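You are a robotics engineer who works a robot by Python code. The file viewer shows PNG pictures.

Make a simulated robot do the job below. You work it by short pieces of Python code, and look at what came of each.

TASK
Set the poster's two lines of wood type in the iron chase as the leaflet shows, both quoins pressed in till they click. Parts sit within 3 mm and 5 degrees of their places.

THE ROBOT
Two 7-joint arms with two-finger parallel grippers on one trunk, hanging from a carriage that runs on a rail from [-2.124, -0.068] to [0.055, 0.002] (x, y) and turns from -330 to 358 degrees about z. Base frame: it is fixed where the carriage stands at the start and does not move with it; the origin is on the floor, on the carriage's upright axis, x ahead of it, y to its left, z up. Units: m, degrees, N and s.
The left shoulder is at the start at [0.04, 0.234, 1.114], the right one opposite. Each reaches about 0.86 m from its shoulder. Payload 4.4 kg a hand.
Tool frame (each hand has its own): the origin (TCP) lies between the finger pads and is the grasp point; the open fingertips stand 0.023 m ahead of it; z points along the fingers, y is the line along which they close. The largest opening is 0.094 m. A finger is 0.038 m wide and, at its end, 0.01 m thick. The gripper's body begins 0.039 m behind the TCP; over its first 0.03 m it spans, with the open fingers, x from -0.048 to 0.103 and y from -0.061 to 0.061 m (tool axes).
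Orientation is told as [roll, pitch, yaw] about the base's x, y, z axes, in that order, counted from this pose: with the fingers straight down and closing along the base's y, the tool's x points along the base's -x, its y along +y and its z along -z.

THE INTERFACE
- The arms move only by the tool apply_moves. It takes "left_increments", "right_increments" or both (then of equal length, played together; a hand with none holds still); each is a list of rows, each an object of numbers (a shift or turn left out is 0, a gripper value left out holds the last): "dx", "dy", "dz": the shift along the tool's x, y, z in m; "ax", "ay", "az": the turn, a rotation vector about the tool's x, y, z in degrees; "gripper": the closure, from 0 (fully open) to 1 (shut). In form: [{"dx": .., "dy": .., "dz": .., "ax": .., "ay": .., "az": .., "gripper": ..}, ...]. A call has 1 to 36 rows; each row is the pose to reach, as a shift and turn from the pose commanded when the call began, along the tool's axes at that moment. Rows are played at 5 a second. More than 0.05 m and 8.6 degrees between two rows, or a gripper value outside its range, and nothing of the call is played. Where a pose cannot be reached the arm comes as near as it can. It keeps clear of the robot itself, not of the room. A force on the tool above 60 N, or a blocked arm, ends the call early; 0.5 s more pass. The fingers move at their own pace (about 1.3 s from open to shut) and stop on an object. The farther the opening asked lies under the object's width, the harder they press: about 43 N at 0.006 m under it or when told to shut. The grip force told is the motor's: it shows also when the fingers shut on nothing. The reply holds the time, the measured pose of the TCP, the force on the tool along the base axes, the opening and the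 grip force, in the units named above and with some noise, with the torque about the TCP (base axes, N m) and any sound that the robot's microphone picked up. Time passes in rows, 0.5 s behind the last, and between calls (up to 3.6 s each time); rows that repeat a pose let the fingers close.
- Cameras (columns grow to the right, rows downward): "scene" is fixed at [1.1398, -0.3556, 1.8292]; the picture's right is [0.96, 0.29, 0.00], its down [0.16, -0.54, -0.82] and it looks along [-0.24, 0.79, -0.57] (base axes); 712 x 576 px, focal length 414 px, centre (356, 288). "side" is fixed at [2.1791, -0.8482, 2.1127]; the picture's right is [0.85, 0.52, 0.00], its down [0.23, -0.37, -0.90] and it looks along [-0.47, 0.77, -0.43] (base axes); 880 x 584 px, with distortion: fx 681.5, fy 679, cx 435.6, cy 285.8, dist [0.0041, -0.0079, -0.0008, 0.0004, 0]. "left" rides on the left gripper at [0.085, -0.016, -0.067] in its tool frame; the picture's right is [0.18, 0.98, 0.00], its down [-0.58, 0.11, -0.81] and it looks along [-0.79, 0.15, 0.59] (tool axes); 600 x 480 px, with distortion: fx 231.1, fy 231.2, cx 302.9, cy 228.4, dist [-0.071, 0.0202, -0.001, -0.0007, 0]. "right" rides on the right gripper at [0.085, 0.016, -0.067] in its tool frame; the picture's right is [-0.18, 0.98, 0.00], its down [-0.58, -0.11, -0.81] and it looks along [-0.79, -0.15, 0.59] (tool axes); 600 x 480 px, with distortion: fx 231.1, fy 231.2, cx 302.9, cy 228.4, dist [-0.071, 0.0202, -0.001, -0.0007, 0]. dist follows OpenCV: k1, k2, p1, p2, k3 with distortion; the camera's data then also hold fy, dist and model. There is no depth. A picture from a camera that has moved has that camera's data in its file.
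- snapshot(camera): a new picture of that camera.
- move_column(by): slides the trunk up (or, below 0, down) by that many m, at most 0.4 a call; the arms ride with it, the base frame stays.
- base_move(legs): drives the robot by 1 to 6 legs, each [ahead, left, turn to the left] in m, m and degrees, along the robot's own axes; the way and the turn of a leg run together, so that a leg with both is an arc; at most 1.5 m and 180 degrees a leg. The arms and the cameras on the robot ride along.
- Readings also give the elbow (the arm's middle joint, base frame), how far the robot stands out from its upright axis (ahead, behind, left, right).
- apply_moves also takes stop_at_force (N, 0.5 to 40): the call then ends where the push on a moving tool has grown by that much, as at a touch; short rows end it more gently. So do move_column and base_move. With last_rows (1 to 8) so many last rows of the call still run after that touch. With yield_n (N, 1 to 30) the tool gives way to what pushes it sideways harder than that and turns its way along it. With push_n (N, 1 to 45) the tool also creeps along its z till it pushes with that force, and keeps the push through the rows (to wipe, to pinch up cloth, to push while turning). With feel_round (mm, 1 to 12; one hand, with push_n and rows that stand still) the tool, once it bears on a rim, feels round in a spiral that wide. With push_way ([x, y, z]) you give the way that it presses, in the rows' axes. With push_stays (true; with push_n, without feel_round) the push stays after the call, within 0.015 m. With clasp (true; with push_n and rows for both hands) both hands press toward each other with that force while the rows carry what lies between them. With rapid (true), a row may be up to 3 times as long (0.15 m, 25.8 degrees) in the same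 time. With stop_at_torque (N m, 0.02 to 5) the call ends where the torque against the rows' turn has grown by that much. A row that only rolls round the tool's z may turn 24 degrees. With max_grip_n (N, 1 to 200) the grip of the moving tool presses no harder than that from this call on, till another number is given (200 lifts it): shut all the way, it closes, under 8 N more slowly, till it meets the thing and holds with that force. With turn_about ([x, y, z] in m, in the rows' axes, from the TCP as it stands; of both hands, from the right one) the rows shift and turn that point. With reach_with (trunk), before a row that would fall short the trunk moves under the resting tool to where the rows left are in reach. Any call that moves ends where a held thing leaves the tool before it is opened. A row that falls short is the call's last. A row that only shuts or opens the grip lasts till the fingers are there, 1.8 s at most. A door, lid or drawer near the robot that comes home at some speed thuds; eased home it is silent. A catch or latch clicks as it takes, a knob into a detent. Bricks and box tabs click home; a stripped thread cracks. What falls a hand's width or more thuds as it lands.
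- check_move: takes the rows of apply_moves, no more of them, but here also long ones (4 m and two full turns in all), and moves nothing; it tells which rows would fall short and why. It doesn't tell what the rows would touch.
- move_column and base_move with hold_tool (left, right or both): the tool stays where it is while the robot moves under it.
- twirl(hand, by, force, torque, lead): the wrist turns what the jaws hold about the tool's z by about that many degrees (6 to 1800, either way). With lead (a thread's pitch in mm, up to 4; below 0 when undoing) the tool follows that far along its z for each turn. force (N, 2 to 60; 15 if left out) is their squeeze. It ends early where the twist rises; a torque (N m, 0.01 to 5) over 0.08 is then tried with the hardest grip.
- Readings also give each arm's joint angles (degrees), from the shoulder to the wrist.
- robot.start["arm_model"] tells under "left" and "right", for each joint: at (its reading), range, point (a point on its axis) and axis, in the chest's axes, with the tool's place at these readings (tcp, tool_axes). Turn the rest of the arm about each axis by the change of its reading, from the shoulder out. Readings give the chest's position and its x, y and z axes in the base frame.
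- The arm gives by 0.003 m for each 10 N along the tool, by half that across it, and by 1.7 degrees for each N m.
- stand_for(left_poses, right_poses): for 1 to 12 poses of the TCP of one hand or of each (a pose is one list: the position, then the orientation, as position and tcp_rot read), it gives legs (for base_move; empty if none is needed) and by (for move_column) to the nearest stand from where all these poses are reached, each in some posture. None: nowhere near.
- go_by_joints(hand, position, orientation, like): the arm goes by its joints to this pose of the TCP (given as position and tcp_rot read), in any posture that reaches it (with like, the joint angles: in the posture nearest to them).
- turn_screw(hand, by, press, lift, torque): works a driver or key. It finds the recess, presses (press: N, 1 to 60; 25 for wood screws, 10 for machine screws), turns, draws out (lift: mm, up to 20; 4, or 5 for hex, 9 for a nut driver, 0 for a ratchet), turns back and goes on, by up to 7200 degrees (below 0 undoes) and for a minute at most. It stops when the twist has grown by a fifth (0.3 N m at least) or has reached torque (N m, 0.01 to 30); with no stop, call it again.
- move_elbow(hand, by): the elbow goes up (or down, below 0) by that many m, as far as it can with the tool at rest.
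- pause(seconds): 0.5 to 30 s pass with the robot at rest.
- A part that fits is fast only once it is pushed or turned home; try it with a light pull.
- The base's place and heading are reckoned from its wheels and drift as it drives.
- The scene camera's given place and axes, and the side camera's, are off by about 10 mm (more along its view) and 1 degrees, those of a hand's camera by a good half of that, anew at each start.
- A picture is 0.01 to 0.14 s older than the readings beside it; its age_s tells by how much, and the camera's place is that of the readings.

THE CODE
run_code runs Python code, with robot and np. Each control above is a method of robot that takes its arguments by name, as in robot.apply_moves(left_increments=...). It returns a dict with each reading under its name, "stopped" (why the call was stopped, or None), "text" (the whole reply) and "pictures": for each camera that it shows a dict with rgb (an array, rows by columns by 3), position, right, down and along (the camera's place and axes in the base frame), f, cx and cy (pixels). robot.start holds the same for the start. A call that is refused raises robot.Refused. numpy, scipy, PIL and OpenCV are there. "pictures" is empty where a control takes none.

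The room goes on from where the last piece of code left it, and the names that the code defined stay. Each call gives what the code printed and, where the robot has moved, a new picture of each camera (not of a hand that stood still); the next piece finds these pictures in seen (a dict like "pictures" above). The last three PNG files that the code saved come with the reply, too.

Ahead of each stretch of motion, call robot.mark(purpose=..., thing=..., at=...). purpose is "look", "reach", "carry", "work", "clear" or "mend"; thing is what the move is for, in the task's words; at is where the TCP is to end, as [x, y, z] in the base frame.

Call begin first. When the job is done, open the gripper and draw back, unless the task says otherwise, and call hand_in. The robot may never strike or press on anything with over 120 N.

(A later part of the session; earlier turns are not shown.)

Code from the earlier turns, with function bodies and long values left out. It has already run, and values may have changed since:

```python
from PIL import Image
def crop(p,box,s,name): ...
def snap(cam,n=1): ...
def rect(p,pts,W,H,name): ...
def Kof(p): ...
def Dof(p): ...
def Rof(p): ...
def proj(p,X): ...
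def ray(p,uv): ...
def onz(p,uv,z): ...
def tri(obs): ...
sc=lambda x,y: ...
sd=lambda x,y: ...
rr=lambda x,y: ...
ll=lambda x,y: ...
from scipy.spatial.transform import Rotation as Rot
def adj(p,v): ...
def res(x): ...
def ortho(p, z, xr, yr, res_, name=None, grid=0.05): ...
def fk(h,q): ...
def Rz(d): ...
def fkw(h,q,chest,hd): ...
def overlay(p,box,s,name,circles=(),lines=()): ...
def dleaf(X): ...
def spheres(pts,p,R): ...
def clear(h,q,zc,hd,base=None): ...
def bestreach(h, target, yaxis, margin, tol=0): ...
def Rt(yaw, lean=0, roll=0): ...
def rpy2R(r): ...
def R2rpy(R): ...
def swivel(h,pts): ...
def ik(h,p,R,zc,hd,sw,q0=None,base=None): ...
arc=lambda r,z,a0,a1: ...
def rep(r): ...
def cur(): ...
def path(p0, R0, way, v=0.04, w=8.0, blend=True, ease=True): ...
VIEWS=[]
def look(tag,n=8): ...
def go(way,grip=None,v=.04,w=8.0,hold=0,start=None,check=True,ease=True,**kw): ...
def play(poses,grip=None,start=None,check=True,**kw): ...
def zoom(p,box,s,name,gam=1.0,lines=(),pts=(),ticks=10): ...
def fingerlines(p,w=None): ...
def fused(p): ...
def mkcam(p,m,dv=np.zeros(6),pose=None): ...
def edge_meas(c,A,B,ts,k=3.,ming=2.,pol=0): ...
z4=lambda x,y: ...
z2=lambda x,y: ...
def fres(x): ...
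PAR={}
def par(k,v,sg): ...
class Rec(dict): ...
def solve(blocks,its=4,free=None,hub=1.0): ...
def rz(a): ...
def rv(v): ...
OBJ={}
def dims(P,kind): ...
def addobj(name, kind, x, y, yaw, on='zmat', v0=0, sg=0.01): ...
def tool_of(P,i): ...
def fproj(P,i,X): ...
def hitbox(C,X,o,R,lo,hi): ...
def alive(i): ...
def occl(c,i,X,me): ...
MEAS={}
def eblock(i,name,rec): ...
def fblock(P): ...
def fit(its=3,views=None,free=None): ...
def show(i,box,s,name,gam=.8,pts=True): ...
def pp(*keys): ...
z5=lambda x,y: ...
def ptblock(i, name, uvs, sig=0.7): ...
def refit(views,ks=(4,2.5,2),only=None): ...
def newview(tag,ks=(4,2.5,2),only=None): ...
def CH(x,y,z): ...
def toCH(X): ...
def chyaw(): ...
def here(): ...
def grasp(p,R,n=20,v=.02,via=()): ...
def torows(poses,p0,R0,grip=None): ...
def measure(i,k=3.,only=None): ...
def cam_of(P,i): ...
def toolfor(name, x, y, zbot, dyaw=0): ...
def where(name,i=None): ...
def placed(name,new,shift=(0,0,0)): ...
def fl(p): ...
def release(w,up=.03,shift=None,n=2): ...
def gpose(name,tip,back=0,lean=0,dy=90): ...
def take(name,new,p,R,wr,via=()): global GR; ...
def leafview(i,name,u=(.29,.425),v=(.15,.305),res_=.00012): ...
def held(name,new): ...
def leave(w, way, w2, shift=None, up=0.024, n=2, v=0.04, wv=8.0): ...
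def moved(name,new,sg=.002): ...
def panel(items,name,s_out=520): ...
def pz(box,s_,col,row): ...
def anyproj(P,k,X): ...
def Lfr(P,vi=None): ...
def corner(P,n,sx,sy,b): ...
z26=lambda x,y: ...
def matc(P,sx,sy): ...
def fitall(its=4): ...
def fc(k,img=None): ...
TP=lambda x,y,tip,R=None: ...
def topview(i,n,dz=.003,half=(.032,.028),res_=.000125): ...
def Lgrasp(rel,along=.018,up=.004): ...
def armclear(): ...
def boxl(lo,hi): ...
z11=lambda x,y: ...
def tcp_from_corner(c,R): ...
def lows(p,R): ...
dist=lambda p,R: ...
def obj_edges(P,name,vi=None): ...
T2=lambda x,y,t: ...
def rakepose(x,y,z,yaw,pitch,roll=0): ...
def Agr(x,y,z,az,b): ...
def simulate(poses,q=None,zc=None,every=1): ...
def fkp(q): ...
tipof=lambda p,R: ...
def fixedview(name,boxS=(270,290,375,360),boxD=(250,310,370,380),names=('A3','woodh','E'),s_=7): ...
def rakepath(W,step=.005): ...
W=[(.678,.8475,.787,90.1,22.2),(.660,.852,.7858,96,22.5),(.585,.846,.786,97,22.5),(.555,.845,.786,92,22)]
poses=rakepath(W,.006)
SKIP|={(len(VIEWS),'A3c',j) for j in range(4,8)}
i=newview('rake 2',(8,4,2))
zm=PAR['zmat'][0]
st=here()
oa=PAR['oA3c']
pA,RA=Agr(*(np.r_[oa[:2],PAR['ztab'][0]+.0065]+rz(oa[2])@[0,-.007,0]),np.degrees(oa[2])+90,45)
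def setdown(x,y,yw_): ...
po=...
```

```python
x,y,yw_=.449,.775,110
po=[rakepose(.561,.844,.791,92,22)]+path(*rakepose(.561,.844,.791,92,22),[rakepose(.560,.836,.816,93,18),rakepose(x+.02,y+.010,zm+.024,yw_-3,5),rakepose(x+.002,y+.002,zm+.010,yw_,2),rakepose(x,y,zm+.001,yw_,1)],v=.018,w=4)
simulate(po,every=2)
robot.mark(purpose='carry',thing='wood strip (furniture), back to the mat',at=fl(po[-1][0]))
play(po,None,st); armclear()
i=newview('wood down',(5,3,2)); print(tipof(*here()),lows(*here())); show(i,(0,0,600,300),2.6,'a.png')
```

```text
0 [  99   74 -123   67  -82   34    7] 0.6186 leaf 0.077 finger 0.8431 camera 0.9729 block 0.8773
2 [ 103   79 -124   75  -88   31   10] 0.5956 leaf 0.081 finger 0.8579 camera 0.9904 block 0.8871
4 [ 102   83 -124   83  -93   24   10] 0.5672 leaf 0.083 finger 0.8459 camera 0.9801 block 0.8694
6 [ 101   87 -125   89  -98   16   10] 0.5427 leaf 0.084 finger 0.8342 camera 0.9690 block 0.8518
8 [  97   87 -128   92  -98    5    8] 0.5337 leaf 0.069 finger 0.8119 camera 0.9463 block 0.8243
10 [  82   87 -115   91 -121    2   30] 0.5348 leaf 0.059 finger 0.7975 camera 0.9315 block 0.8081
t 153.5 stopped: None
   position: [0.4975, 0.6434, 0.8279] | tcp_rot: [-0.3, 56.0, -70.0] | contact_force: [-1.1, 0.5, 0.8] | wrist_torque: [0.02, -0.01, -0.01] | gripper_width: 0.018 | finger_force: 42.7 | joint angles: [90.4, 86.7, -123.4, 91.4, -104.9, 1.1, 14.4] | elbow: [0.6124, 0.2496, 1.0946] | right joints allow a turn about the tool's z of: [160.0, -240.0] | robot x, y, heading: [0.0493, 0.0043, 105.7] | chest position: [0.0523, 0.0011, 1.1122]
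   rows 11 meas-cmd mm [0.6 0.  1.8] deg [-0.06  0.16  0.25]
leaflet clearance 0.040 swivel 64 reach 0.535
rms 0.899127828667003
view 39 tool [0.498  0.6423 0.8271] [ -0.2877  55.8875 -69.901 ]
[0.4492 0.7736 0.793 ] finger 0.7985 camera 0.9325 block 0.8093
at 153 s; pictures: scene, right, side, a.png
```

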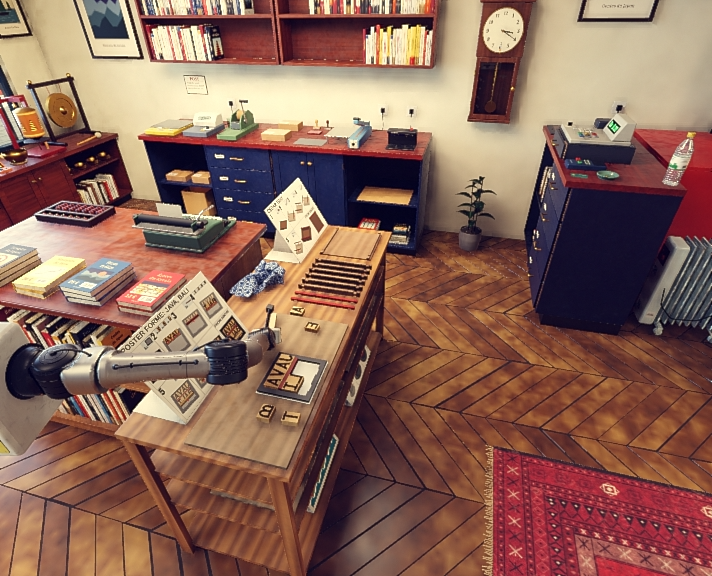

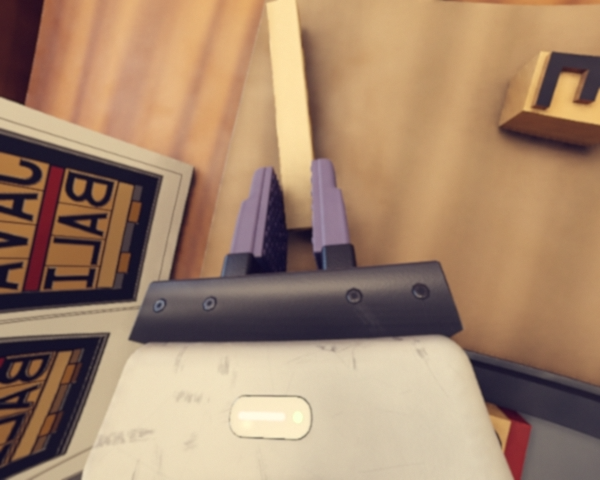

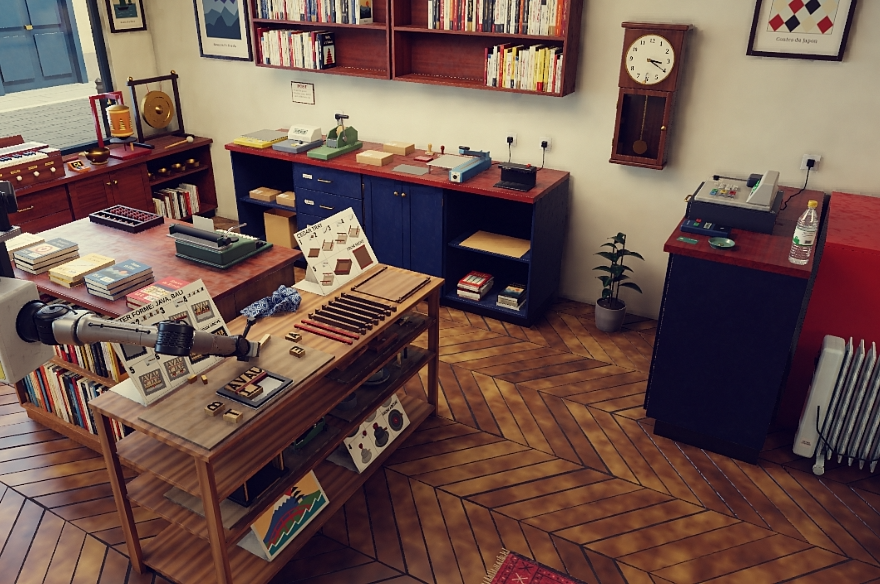

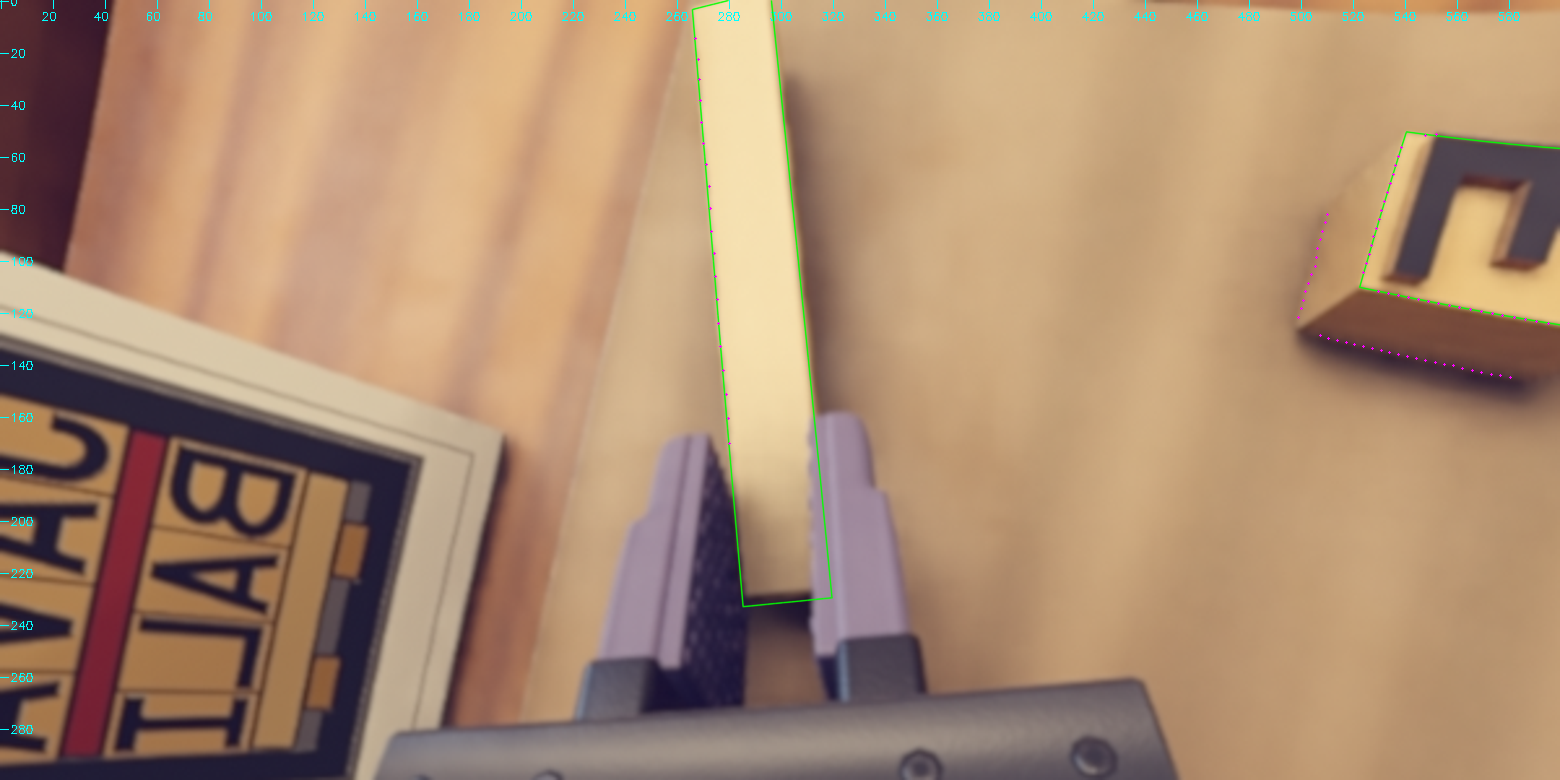

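```python
print(pA,R2rpy(RA),dist(pA,RA),lows(pA,RA))
print({k:(v['kind'],v['v0'],v['v1']) for k,v in OBJ.items() if v['v1']>=39})
Image.fromarray(snap('scene',4)['rgb'].astype(np.uint8)).save('a.png')
Image.fromarray(snap('side',4)['rgb'].astype(np.uint8)).save('b.png')
Image.fromarray(snap('right',4)['rgb'].astype(np.uint8)).resize((1200,960)).save('c.png')
```

```text
[0.5217 0.8242 0.8156] [ -0.      45.     -88.0335] 0.6841 finger 0.7859 camera 0.9202 block 0.8092
{'B': ('B', 0, 9999), 'T': ('T', 0, 9999), 'E': ('E', 0, 9999), 'q1': ('q', 0, 9999), 'q2': ('q', 0, 9999), 'redc': ('red', 24, 9999), 'A1c3x': ('A', 24, 9999), 'Vc3x': ('V', 24, 9999), 'A2cx': ('A', 24, 9999), 'Jcx': ('J', 24, 9999), 'Ic': ('I', 28, 9999), 'Lc': ('L', 33, 9999), 'woodh': ('wood', 35, 9999), 'A3c': ('A', 38, 9999)}
at 153 s; pictures: a.png, b.png, c.png
```

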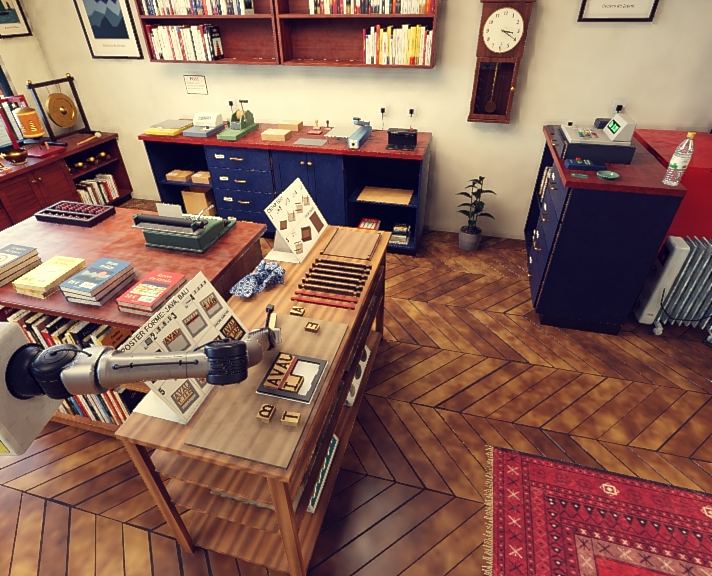

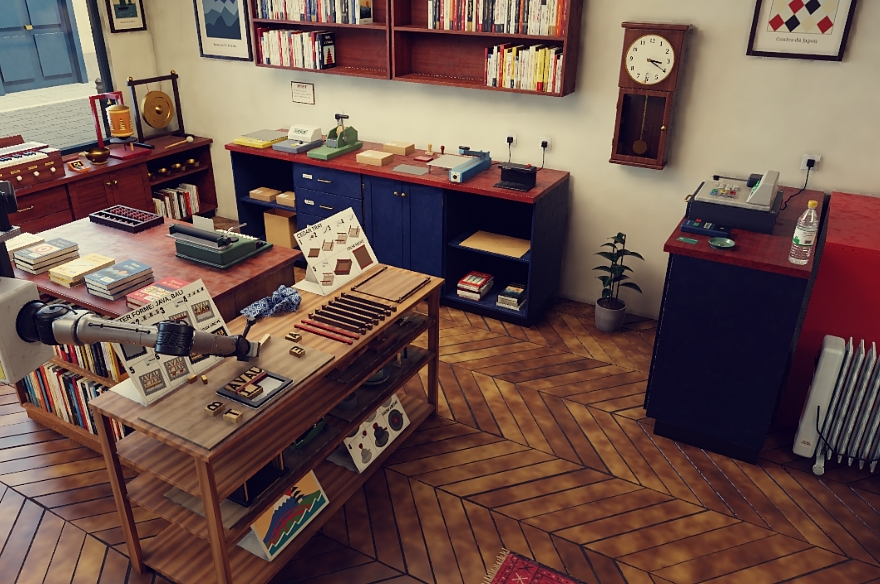

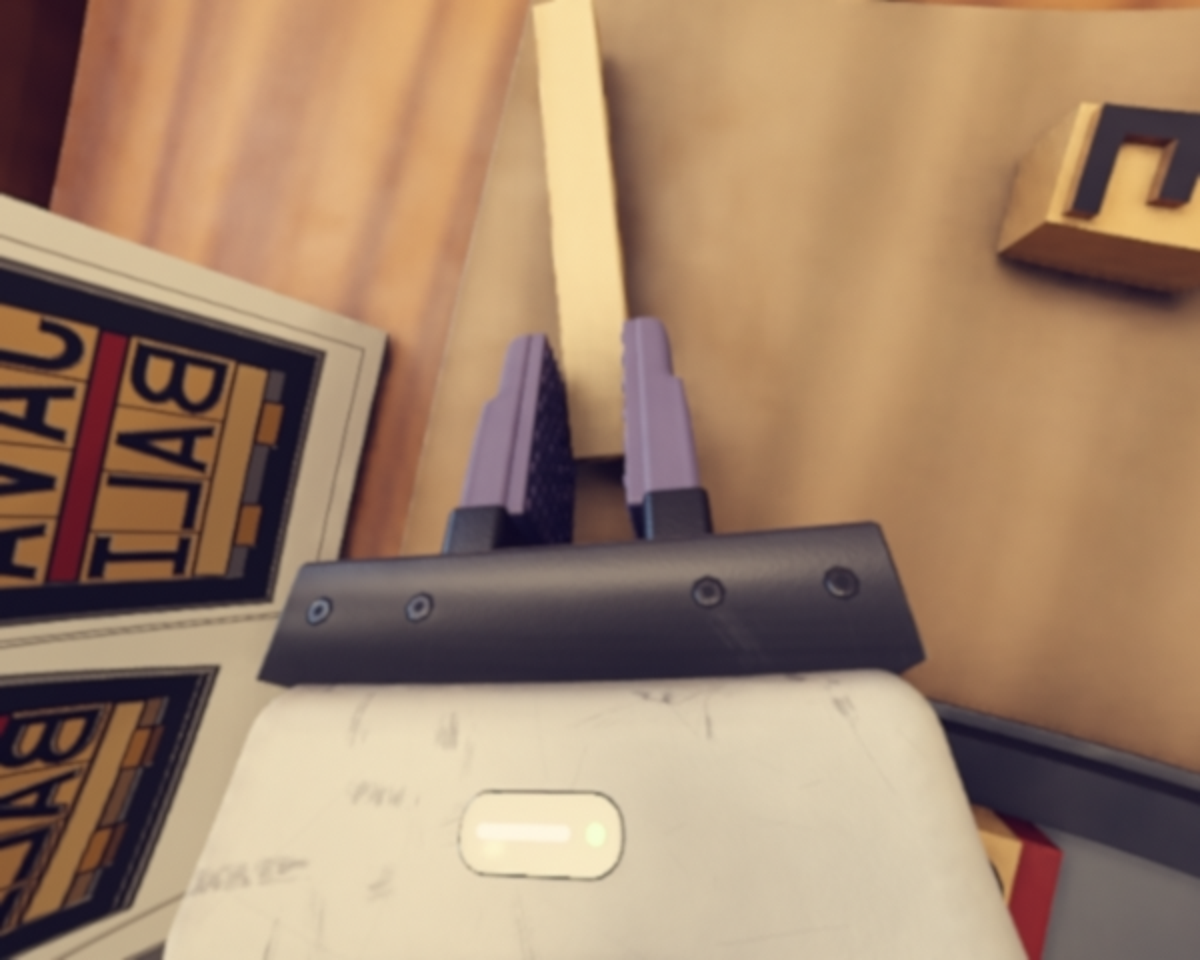

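```python
pp('oE','oT','oB','oA3c','oq1','oq2','oIc','oLc','oredc')
for n in ['A1c3x','Vc3x','A2cx','Jcx','redc','Ic','Lc']: where(n)
st=here(); p,R=st; print(p,R2rpy(R),lows(p,R))
o,Ro=OBJ['woodh']['frame'](PAR); print(o,Rot.from_matrix(Ro).as_euler('xyz',degrees=True),PAR['dwood'])
for s in (-1,1): print('end',s,o+Ro@[0,s*PAR['dwood'][1]/2,-PAR['dwood'][2]])
way=[(p+[0,0,.03],R),(pA+[0,-.012,.035],RA)]
q=simulate(path(p,R,way))
q=simulate(path(*way[-1],[(pA,RA)]),q)
print(robot.check_move(right_increments=torows(path(p,R,way+[(pA,RA)]),p,R))['text'])
```

```text
oE [621.64 745.48  -1.94] +- [0.5  0.58 0.25]
oT [714.76 337.19   6.  ] +- [ 1.44  1.16 17.19]
oB [634.71 335.7  -88.28] +- [0.27 0.28 0.14]
oA3c [521.52 834.28   1.96] +- [0.76 0.75 0.33]
oq1 [438.63 415.66   2.46] +- [0.35 0.32 0.83]
oq2 [476.71 434.28  63.25] +- [0.28 0.28 0.26]
oIc [ 666.61  444.12 -178.31] +- [0.26 0.26 0.3 ]
oLc [666.22 477.17   2.36] +- [0.3  2.   0.95]
oredc [634.06 500.36   1.82] +- [0.25 0.24 0.11]
A1c3x in chase mm [-45.24 -53.27] bottom over floor 0.0 rpy [ 0.    0.   -0.06]
Vc3x in chase mm [-45.56 -15.38] bottom over floor 0.0 rpy [0.   0.   0.14]
A2cx in chase mm [-45.68  22.23] bottom over floor 0.0 rpy [0.   0.   0.15]
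Jcx in chase mm [-45.88  57.66] bottom over floor 0.0 rpy [0.   0.   0.28]
redc in chase mm [-15.19  -0.32] bottom over floor 0.0 rpy [ 0.    0.   -0.01]
Ic in chase mm [ 15.54 -57.57] bottom over floor 0.0 rpy [  0.     0.   179.86]
Lc in chase mm [ 16.22 -24.52] bottom over floor 0.0 rpy [0.   0.   0.53]
[0.498  0.6423 0.8271] [ -0.2877  55.8875 -69.901 ] finger 0.7985 camera 0.9325 block 0.8093
[0.4739 0.7066 0.812 ] [-1.1209  0.1637 20.3278] [0.0192 0.1443 0.0172]
end -1 [0.499  0.6386 0.7962]
end 1 [0.4489 0.7739 0.7934]
0 [  99   88 -129   93  -95    4    4] 0.5284 leaf 0.070 finger 0.8172 camera 0.9511 block 0.8279
1 [ 100   85 -128   89  -98    8   10] 0.5433 leaf 0.076 finger 0.8273 camera 0.9616 block 0.8400
2 [  99   79 -128   82  -95   10   13] 0.5717 leaf 0.077 finger 0.8256 camera 0.9602 block 0.8410
3 [  97   72 -127   73  -86   12   10] 0.602 leaf 0.075 finger 0.8239 camera 0.9586 block 0.8421
4 [  92   66 -123   61  -76   16    5] 0.6343 leaf 0.067 finger 0.8223 camera 0.9569 block 0.8432
5 [  88   61 -120   52  -70   20    0] 0.6563 leaf 0.060 finger 0.8213 camera 0.9557 block 0.8440
6 [  87   59 -118   48  -68   21   -2] 0.6649 leaf 0.055 finger 0.8209 camera 0.9552 block 0.8442
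0 [  83   57 -115   44  -65   21   -6] 0.6724 leaf 0.050 finger 0.8069 camera 0.9412 block 0.8302
1 [  79   55 -111   40  -61   22  -11] 0.6802 leaf 0.045 finger 0.7929 camera 0.9272 block 0.8162
2 [  77   54 -109   37  -59   22  -14] 0.6841 leaf 0.042 finger 0.7859 camera 0.9202 block 0.8092
every row is in reach
at 153 s; pictures: scene, side
```

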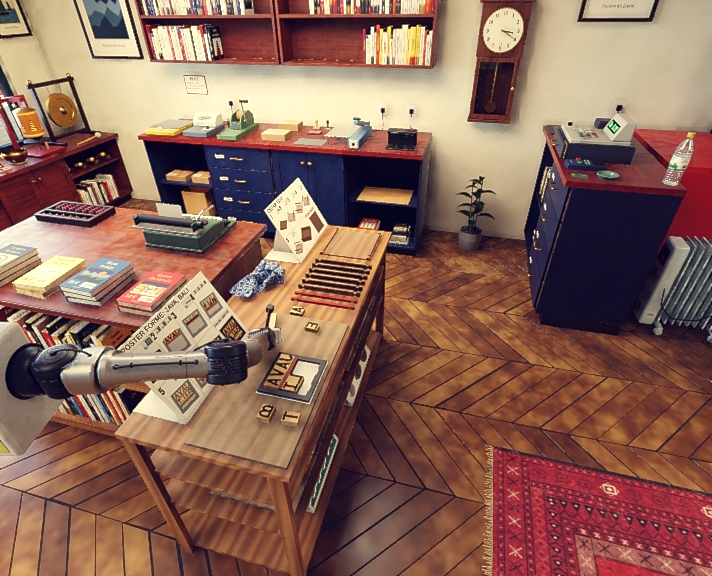

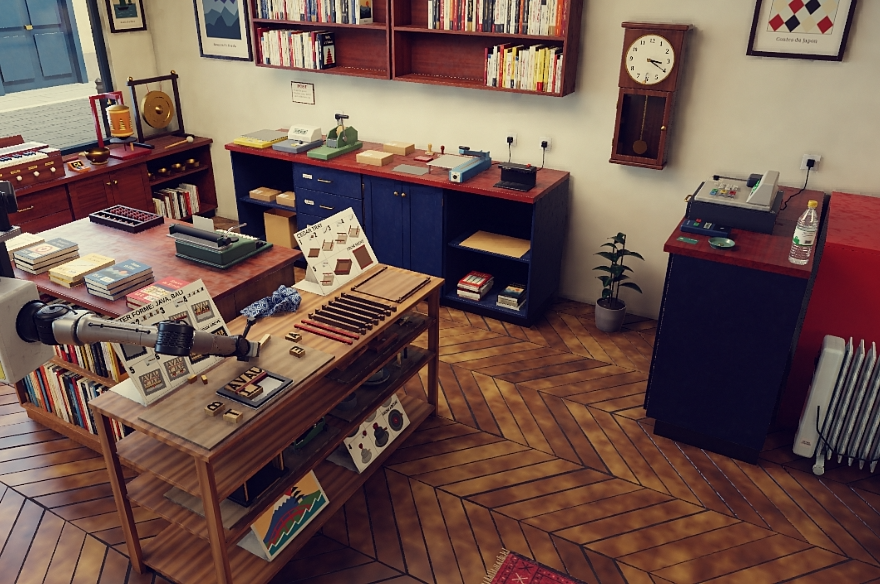

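```python
st=here(); p,R=st
R1=Rt(-69.9,-56.8); p1=p+[0,0,-.0038]
print(R2rpy(R1),lows(p1,R1))
robot.mark(purpose='carry',thing='wood strip',at=fl(p1))
play([(p1,R1),(p1,R1),(p1,R1)],[None,.028,.028],st)
OBJ['woodh']['v1']=len(VIEWS)-1; addobj('wood2','wood',.474,.7066,20.3,v0=len(VIEWS))
pre=(pA+[0,-.012,.035],RA)
robot.mark(purpose='reach',thing='wood type A',at=fl(pA))
poses=path(p1,R1,[(p1+[0,0,.034],R1),pre],v=.035)
play(poses,[.028,.028]+[.064]*(len(poses)-2))
armclear()
i=newview('preA',ks=(8,4,2.5,2)); pp('oA3c','owood2')
show(i,(100,0,500,320),3,'a.png')
```

```text
[ -0.   56.8 -69.9] finger 0.7949 camera 0.9286 block 0.8045
t 155.3 stopped: None
   position: [0.4965, 0.6434, 0.8241] | tcp_rot: [0.0, 56.8, -70.0] | contact_force: [-0.2, -1.0, 0.1] | mean force: [-0.12, 0.11, 0.16] | wrist_torque: [0.01, -0.02, 0.0] | gripper_width: 0.0279 | finger_force: 0.0 | joint angles: [57.1, 87.2, -88.6, 91.7, -117.1, 2.0, 24.9] | elbow: [0.6151, 0.2472, 1.0819] | right joints allow a turn about the tool's z of: [240.0, -240.0] | robot x, y, heading: [0.0493, 0.0043, 105.7] | chest position: [0.0524, 0.0021, 1.1099]
   rows 3 meas-cmd mm [-1.5  1.1  0.8] deg [-0.   0.  -0.1]
t 157.6 stopped: None
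   position: [0.5211, 0.8116, 0.8516] | tcp_rot: [0.0, 44.9, -88.1] | contact_force: [-0.3, -0.2, -0.2] | wrist_torque: [0.04, 0.02, 0.01] | gripper_width: 0.0638 | finger_force: 0.0 | joint angles: [71.8, 61.1, -85.8, 49.4, -91.5, 30.4, 3.5] | elbow: [0.5135, 0.3834, 1.0477] | right joints allow a turn about the tool's z of: [170.0, -170.0] | robot x, y, heading: [0.0493, 0.0043, 105.7] | chest position: [0.0524, 0.0022, 1.1103]
   rows 8 meas-cmd mm [-0.6 -0.6  1. ] deg [-0.1  -0.   -0.07]
leaflet clearance 0.054 swivel 82 reach 0.662
rms 0.8960463092777747
view 40 tool [0.5207 0.8112 0.8506] [  0.0694  44.9708 -88.0437]
oA3c [521.7  834.28   1.95] +- [0.64 0.64 0.24]
owood2 [474.  706.6  20.3] +- [0. 0. 0.]
at 158 s; pictures: scene, right, side, a.png
```

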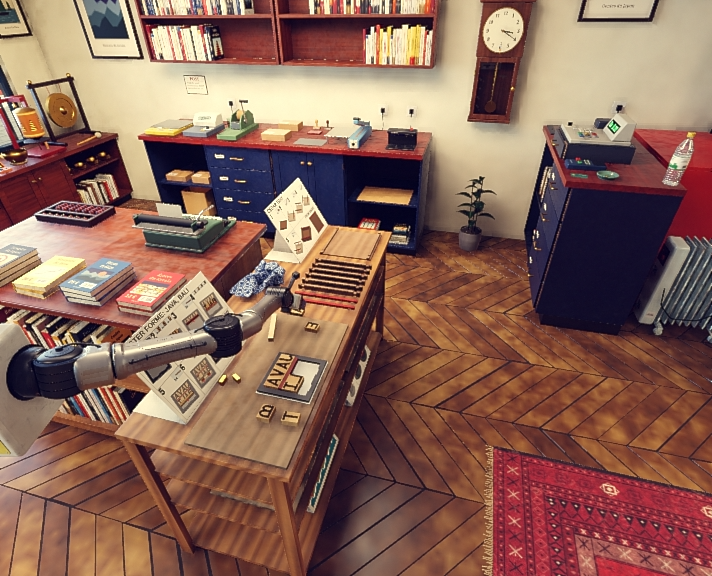

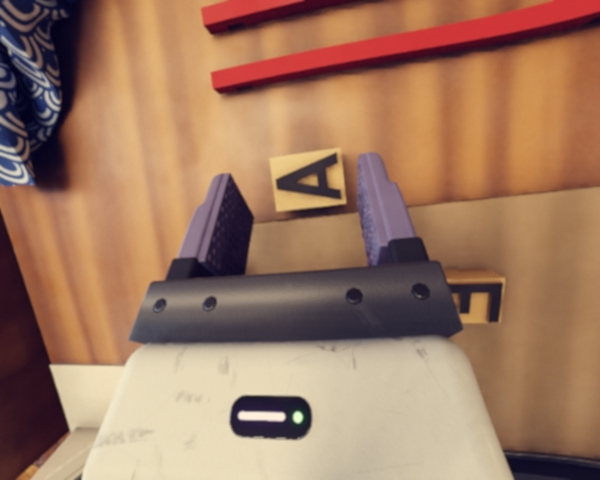

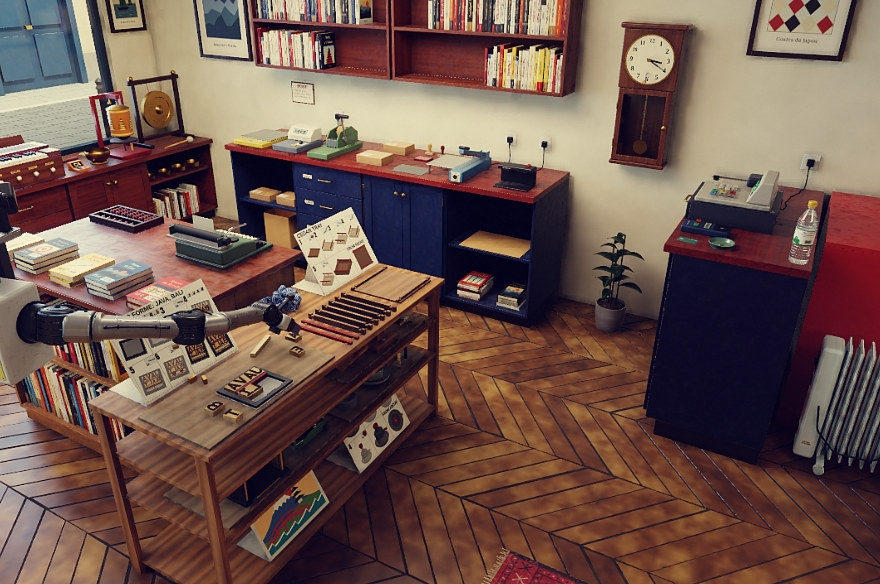

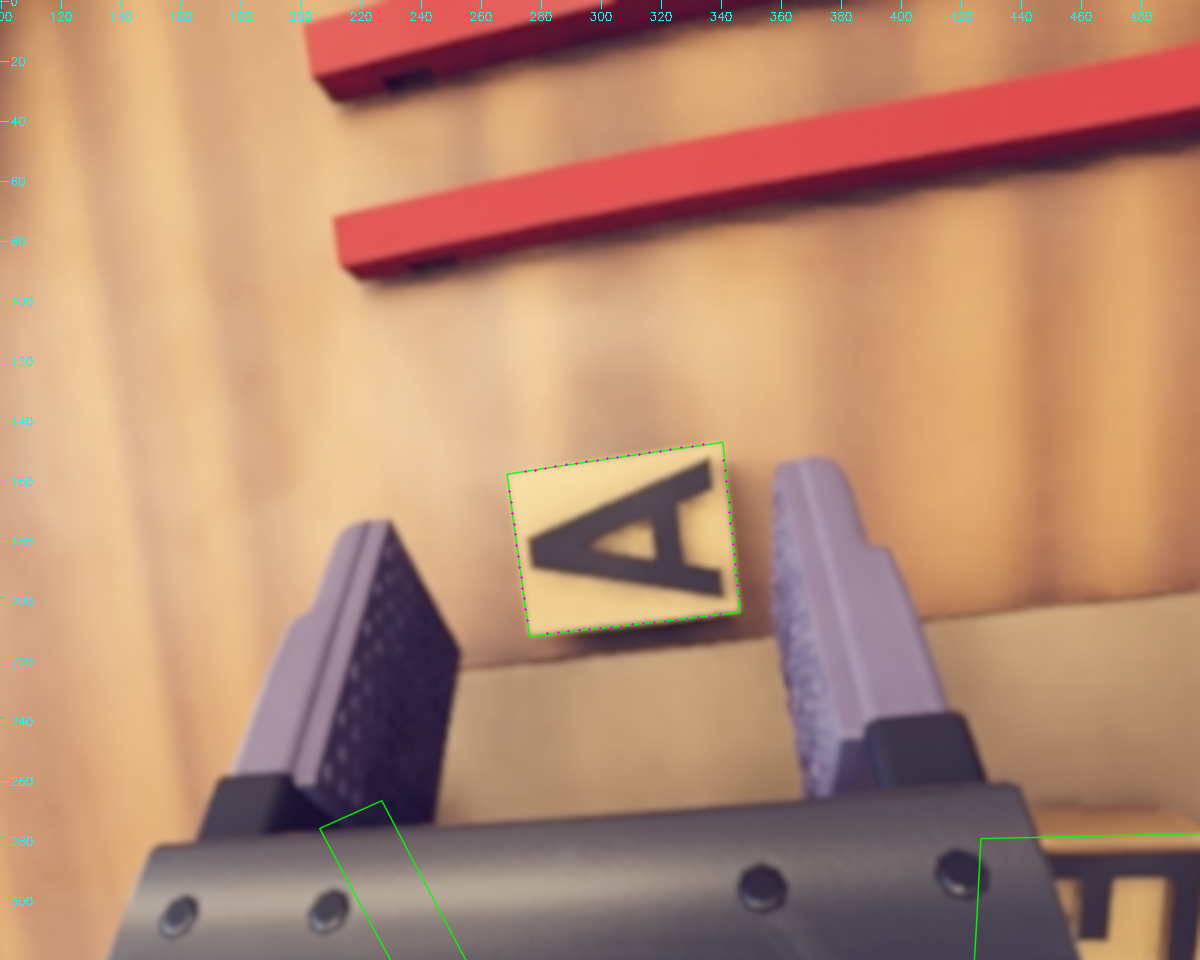

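```python
robot.mark(purpose='reach',thing='wood type A',at=fl(pA))
take('A3c','A3h',pA,RA,(.046,.053))
zf=PAR['zf'][0]
pT,RT=toolfor('A3h',.0293,.0164,zf+.0008); print(pT,R2rpy(RT),lows(pT,RT))
hov=(pT+[0,.004,.030],RT)
way=[(pA+[0,-.003,.022],RA),(pA+[.004,-.03,.058],RA),(hov[0]+[-.01,.03,.012],RT),hov]
poses=path(pA,RA,way,v=.035)
q=simulate(poses)
robot.mark(purpose='carry',thing='wood type A',at=fl(pT))
play(poses)
armclear()
i=newview('hovA3',ks=(6,4,2.5,2)); where('A3h'); where('Lc'); where('Ic'); pp('gA3h')
show(i,(100,60,500,340),3,'a.png')
```

```text
t 159.9 stopped: None
   position: [0.5215, 0.8244, 0.8164] | tcp_rot: [0.0, 44.9, -88.1] | contact_force: [0.6, 0.1, -0.1] | mean force: [0.02, 0.17, 0.43] | wrist_torque: [-0.02, -0.02, 0.03] | gripper_width: 0.049 | finger_force: 42.8 | joint angles: [67.6, 54.6, -81.7, 37.5, -83.8, 28.9, -8.2] | elbow: [0.482, 0.4, 1.0215] | right joints allow a turn about the tool's z of: [180.0, -160.0] | robot x, y, heading: [0.0493, 0.0043, 105.7] | chest position: [0.0524, 0.0021, 1.1103]
   rows 6 meas-cmd mm [-0.2  0.2  0.8] deg [-0.1  -0.   -0.07]
[0.6783 0.5084 0.831 ] [  0.      45.     -88.1684] finger 0.8013 camera 0.9357 block 0.8247
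0 [ 69  57 -83  41 -86  30  -4] 0.6777 leaf 0.045 finger 0.8029 camera 0.9372 block 0.8262
1 [ 73  63 -86  53 -93  31   5] 0.6561 leaf 0.058 finger 0.8311 camera 0.9655 block 0.8545
2 [ 74  69 -87  61 -97  32  11] 0.6353 leaf 0.067 finger 0.8439 camera 0.9782 block 0.8672
3 [ 73  75 -88  68 -98  30  13] 0.6169 leaf 0.074 finger 0.8438 camera 0.9781 block 0.8671
4 [ 72  80 -88  73 -99  29  14] 0.5998 leaf 0.079 finger 0.8437 camera 0.9780 block 0.8671
5 [ 70  85 -89  78 -99  27  14] 0.5843 leaf 0.082 finger 0.8437 camera 0.9780 block 0.8670
6 [ 69  89 -90  82 -97  25  13] 0.5705 leaf 0.084 finger 0.8436 camera 0.9779 block 0.8669
7 [ 69  94 -91  85 -95  23  11] 0.5584 leaf 0.086 finger 0.8435 camera 0.9778 block 0.8669
8 [ 68  98 -92  88 -91  21   7] 0.5481 leaf 0.086 finger 0.8435 camera 0.9778 block 0.8668
9 [ 68 102 -94  90 -86  19   2] 0.5399 leaf 0.086 finger 0.8434 camera 0.9777 block 0.8667
10 [ 69 106 -97  92 -80  18  -6] 0.5335 leaf 0.086 finger 0.8423 camera 0.9766 block 0.8656
11 [  70  108 -100   93  -76   16  -10] 0.5289 leaf 0.086 finger 0.8344 camera 0.9687 block 0.8577
12 [  71  109 -101   93  -75   15  -12] 0.5273 leaf 0.086 finger 0.8313 camera 0.9657 block 0.8547
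t 163.0 stopped: None
   position: [0.6785, 0.5138, 0.8627] | tcp_rot: [0.0, 45.1, -88.1] | contact_force: [0.4, -0.1, -0.2] | wrist_torque: [0.0, -0.01, 0.02] | gripper_width: 0.049 | finger_force: 43.1 | joint angles: [71.8, 109.1, -101.8, 93.2, -74.8, 16.0, -12.6] | elbow: [0.6439, 0.1161, 1.1319] | right joints allow a turn about the tool's z of: [310.0, -160.0] | robot x, y, heading: [0.0493, 0.0043, 105.7] | chest position: [0.0524, 0.0021, 1.1097]
   rows 13 meas-cmd mm [0.2 1.4 1.7] deg [0.1  0.   0.07]
leaflet clearance 0.086 swivel 64 reach 0.528
rms 0.8943263441779089
view 41 tool [0.6787 0.5133 0.861 ] [  0.0646  45.0823 -88.0145]
A3h in chase mm [29.65 20.87] bottom over floor 29.96 rpy [ 0.12 -0.04  0.09]
Lc in chase mm [ 16.22 -24.52] bottom over floor 0.0 rpy [0.   0.   0.53]
Ic in chase mm [ 15.55 -57.57] bottom over floor 0.0 rpy [  0.     0.   179.86]
gA3h [-0.82 -0.23  0.15 -0.2   0.74  0.44] +- [0.36 0.22 0.38 2.81 5.97 2.84]
at 163 s; pictures: scene, right, side, a.png
```

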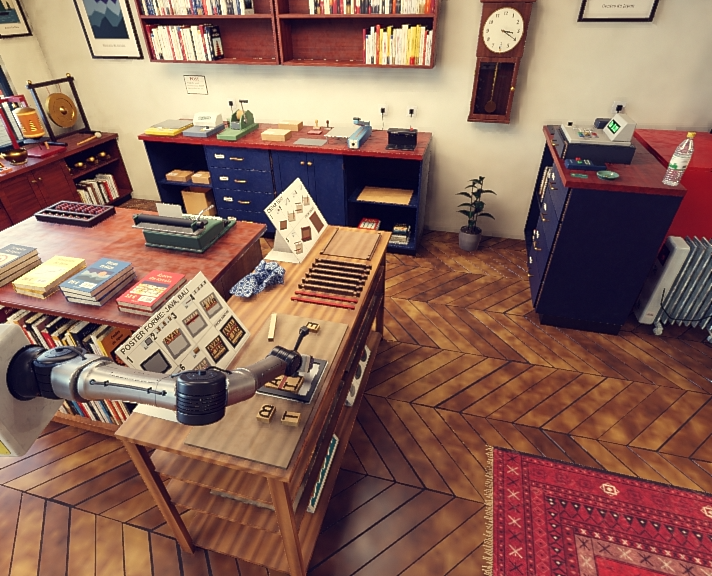

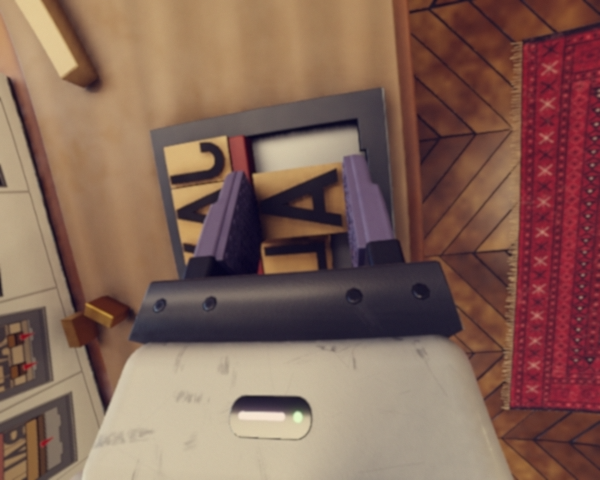

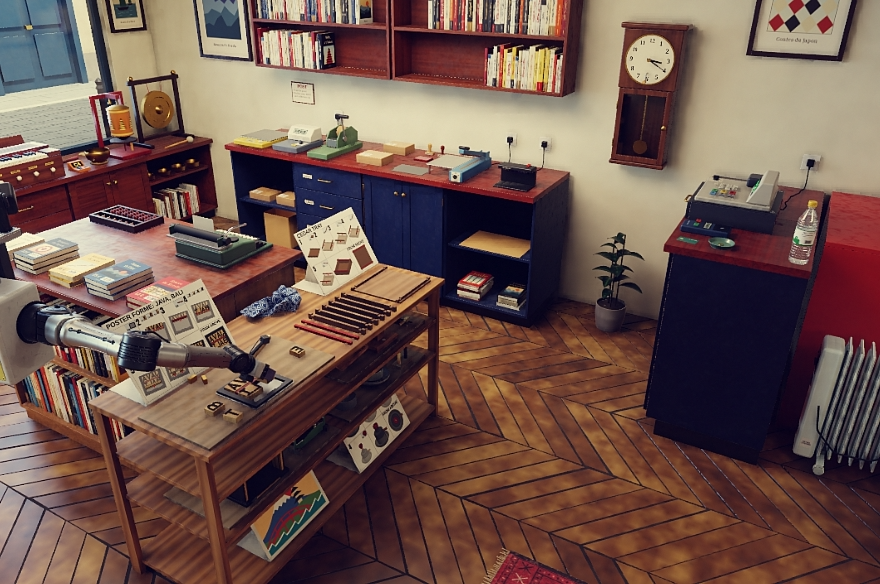

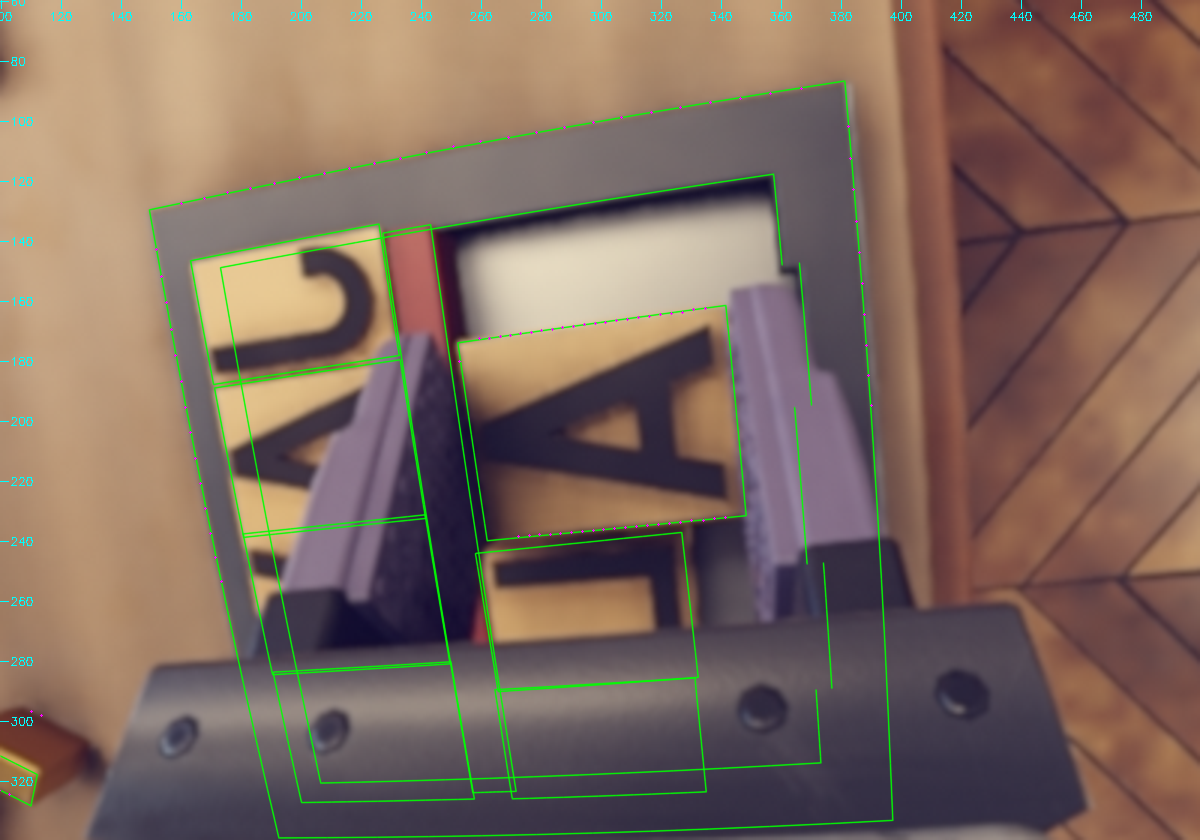

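```python
zf=PAR['zf'][0]
pT,RT=toolfor('A3h',.0298,.0156,zf+.0006); print(pT,R2rpy(RT),lows(pT,RT))
robot.mark(purpose='carry',thing='wood type A',at=fl(pT))
r=go([(pT+[0,.001,.016],RT),(pT,RT)],v=.006,start=here(),stop_at_force=5)
i=newview('A3down',ks=(4,2.5,2)); where('A3h'); 
show(i,(100,40,500,320),3,'a.png')
```

```text
[0.6791 0.5081 0.8316] [  0.0137  44.9578 -88.1361] finger 0.8019 camera 0.9362 block 0.8253
t 164.8 stopped: None
   position: [0.6775, 0.5075, 0.8315] | tcp_rot: [0.1, 45.0, -88.2] | contact_force: [0.7, 0.5, -0.3] | wrist_torque: [-0.03, 0.03, 0.0] | gripper_width: 0.049 | finger_force: 42.9 | joint angles: [73.1, 107.7, -107.5, 92.1, -71.5, 11.7, -16.2] | elbow: [0.6441, 0.1224, 1.1265] | right joints allow a turn about the tool's z of: [320.0, -160.0] | robot x, y, heading: [0.0493, 0.0043, 105.7] | chest position: [0.0523, 0.0021, 1.1097]
   rows 7 meas-cmd mm [-1.6 -0.6 -0.1] deg [ 0.04 -0.06 -0.12]
rms 0.8907893382393616
view 42 tool [0.6782 0.5074 0.8315] [ -0.001   45.0184 -88.0878]
A3h in chase mm [28.87 14.97] bottom over floor 0.45 rpy [0.07 0.01 0.07]
at 165 s; pictures: scene, right, side, a.png
```

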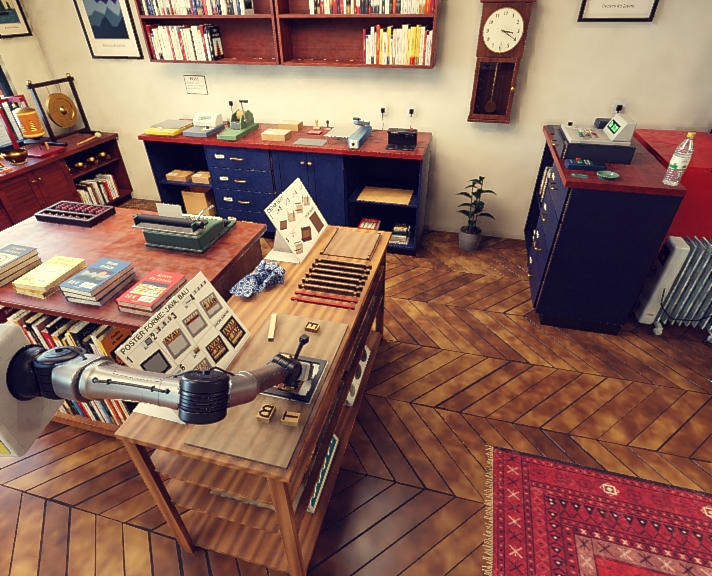

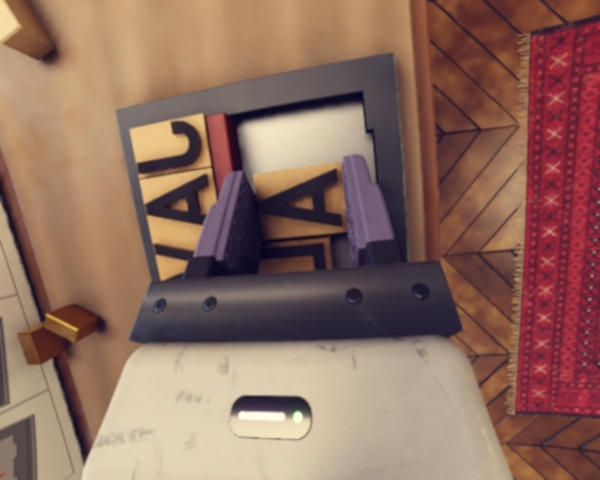

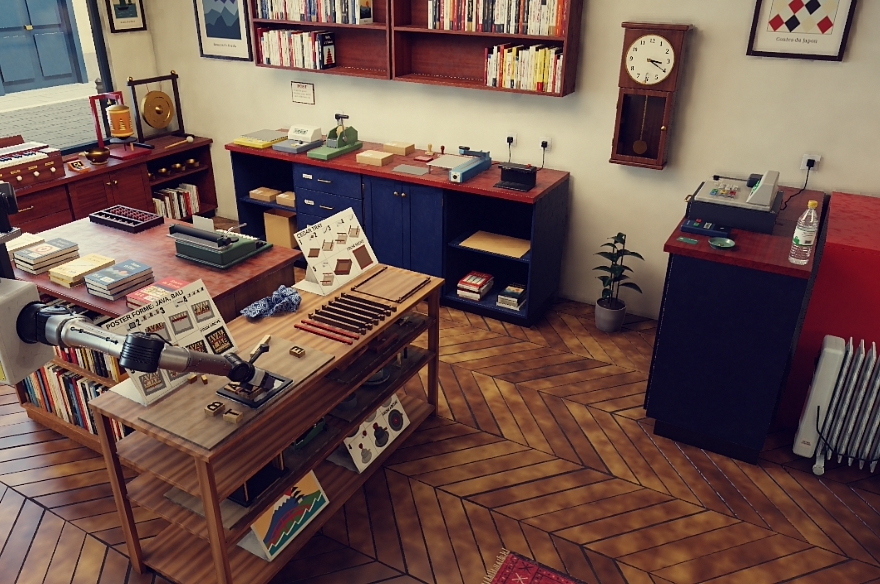

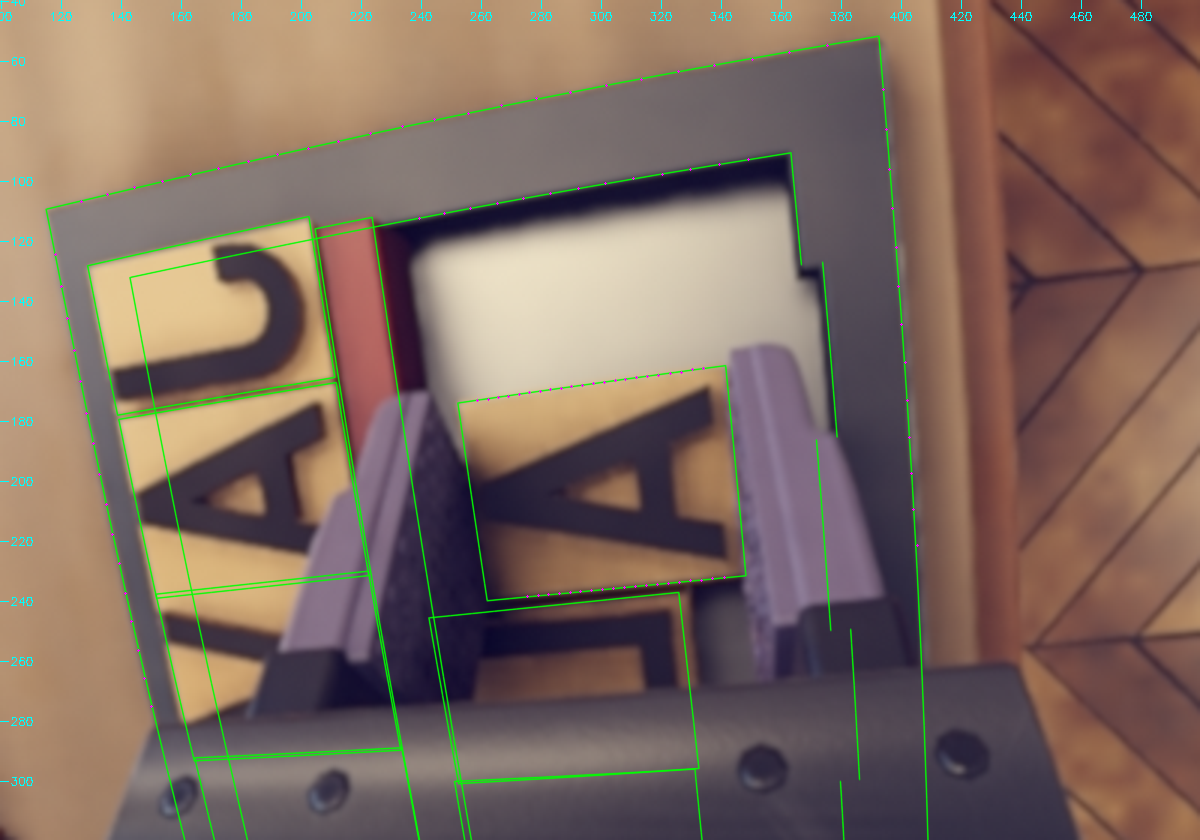

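```python
placed('A3h','A3p')
st=here(); p,R=st; ex=Rz(chyaw())@[1,0,0]; ey=Rz(chyaw())@[0,1,0]; ez=np.array([0,0,1.])
def corner(p,R): 
    c=p+R@[-.019,0,.023]; l=toCH(c); return np.round([l[0]*1e3,l[1]*1e3,(l[2]-PAR['zf'][0])*1e3],1)
print(corner(p,R))
pu=p+ez*.022; p2=p+ex*.067+ey*.010; pdn=p2+ez*.0035
pend=pdn-ex*.0185-ey*.004
print(corner(pdn,R),corner(pend,R))
robot.mark(purpose='work',thing='wood type A',at=fl(pend))
poses=[(p,R),(p,R),(p+ez*.008,R),(pu,R),(pu+ex*.02+ez*.004+ey*.003,R),(pu+ex*.05+ez*.004+ey*.008,R),(p2+ez*.022,R),(p2+ez*.012,R),(pdn,R)]
play(poses,[.0535]*len(poses),st)
i=newview('A3hop',ks=(4,2.5,2)); where('A3p'); print(corner(*here()))
show(i,(60,40,460,320),3,'a.png')
```

```text
[29.1  8.2  7.6]
[96.1 18.2 11.1] [77.6 14.2 11.1]
t 167.4 stopped: None
   position: [0.7447, 0.5199, 0.8364] | tcp_rot: [0.1, 44.9, -88.1] | contact_force: [1.3, 0.5, 0.0] | wrist_torque: [-0.01, -0.01, -0.02] | gripper_width: 0.0531 | finger_force: 0.1 | joint angles: [92.7, 106.1, -119.4, 76.1, -52.1, 23.4, -42.1] | elbow: [0.6403, 0.1301, 1.0873] | right joints allow a turn about the tool's z of: [300.0, -140.0] | robot x, y, heading: [0.0493, 0.0043, 105.7] | chest position: [0.0524, 0.0022, 1.1102]
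   rows 9 meas-cmd mm [-0.2  0.3  1.4] deg [-0.12 -0.08 -0.08]
rms 0.8880979860805129
view 43 tool [0.7441 0.5198 0.8352] [  0.1971  45.003  -87.9176]
A3p in chase mm [28.51 15.02] bottom over floor 0.0 rpy [ 0.    0.   -0.35]
[95.5 18.4 11.2]
at 167 s; pictures: scene, right, side, a.png
```

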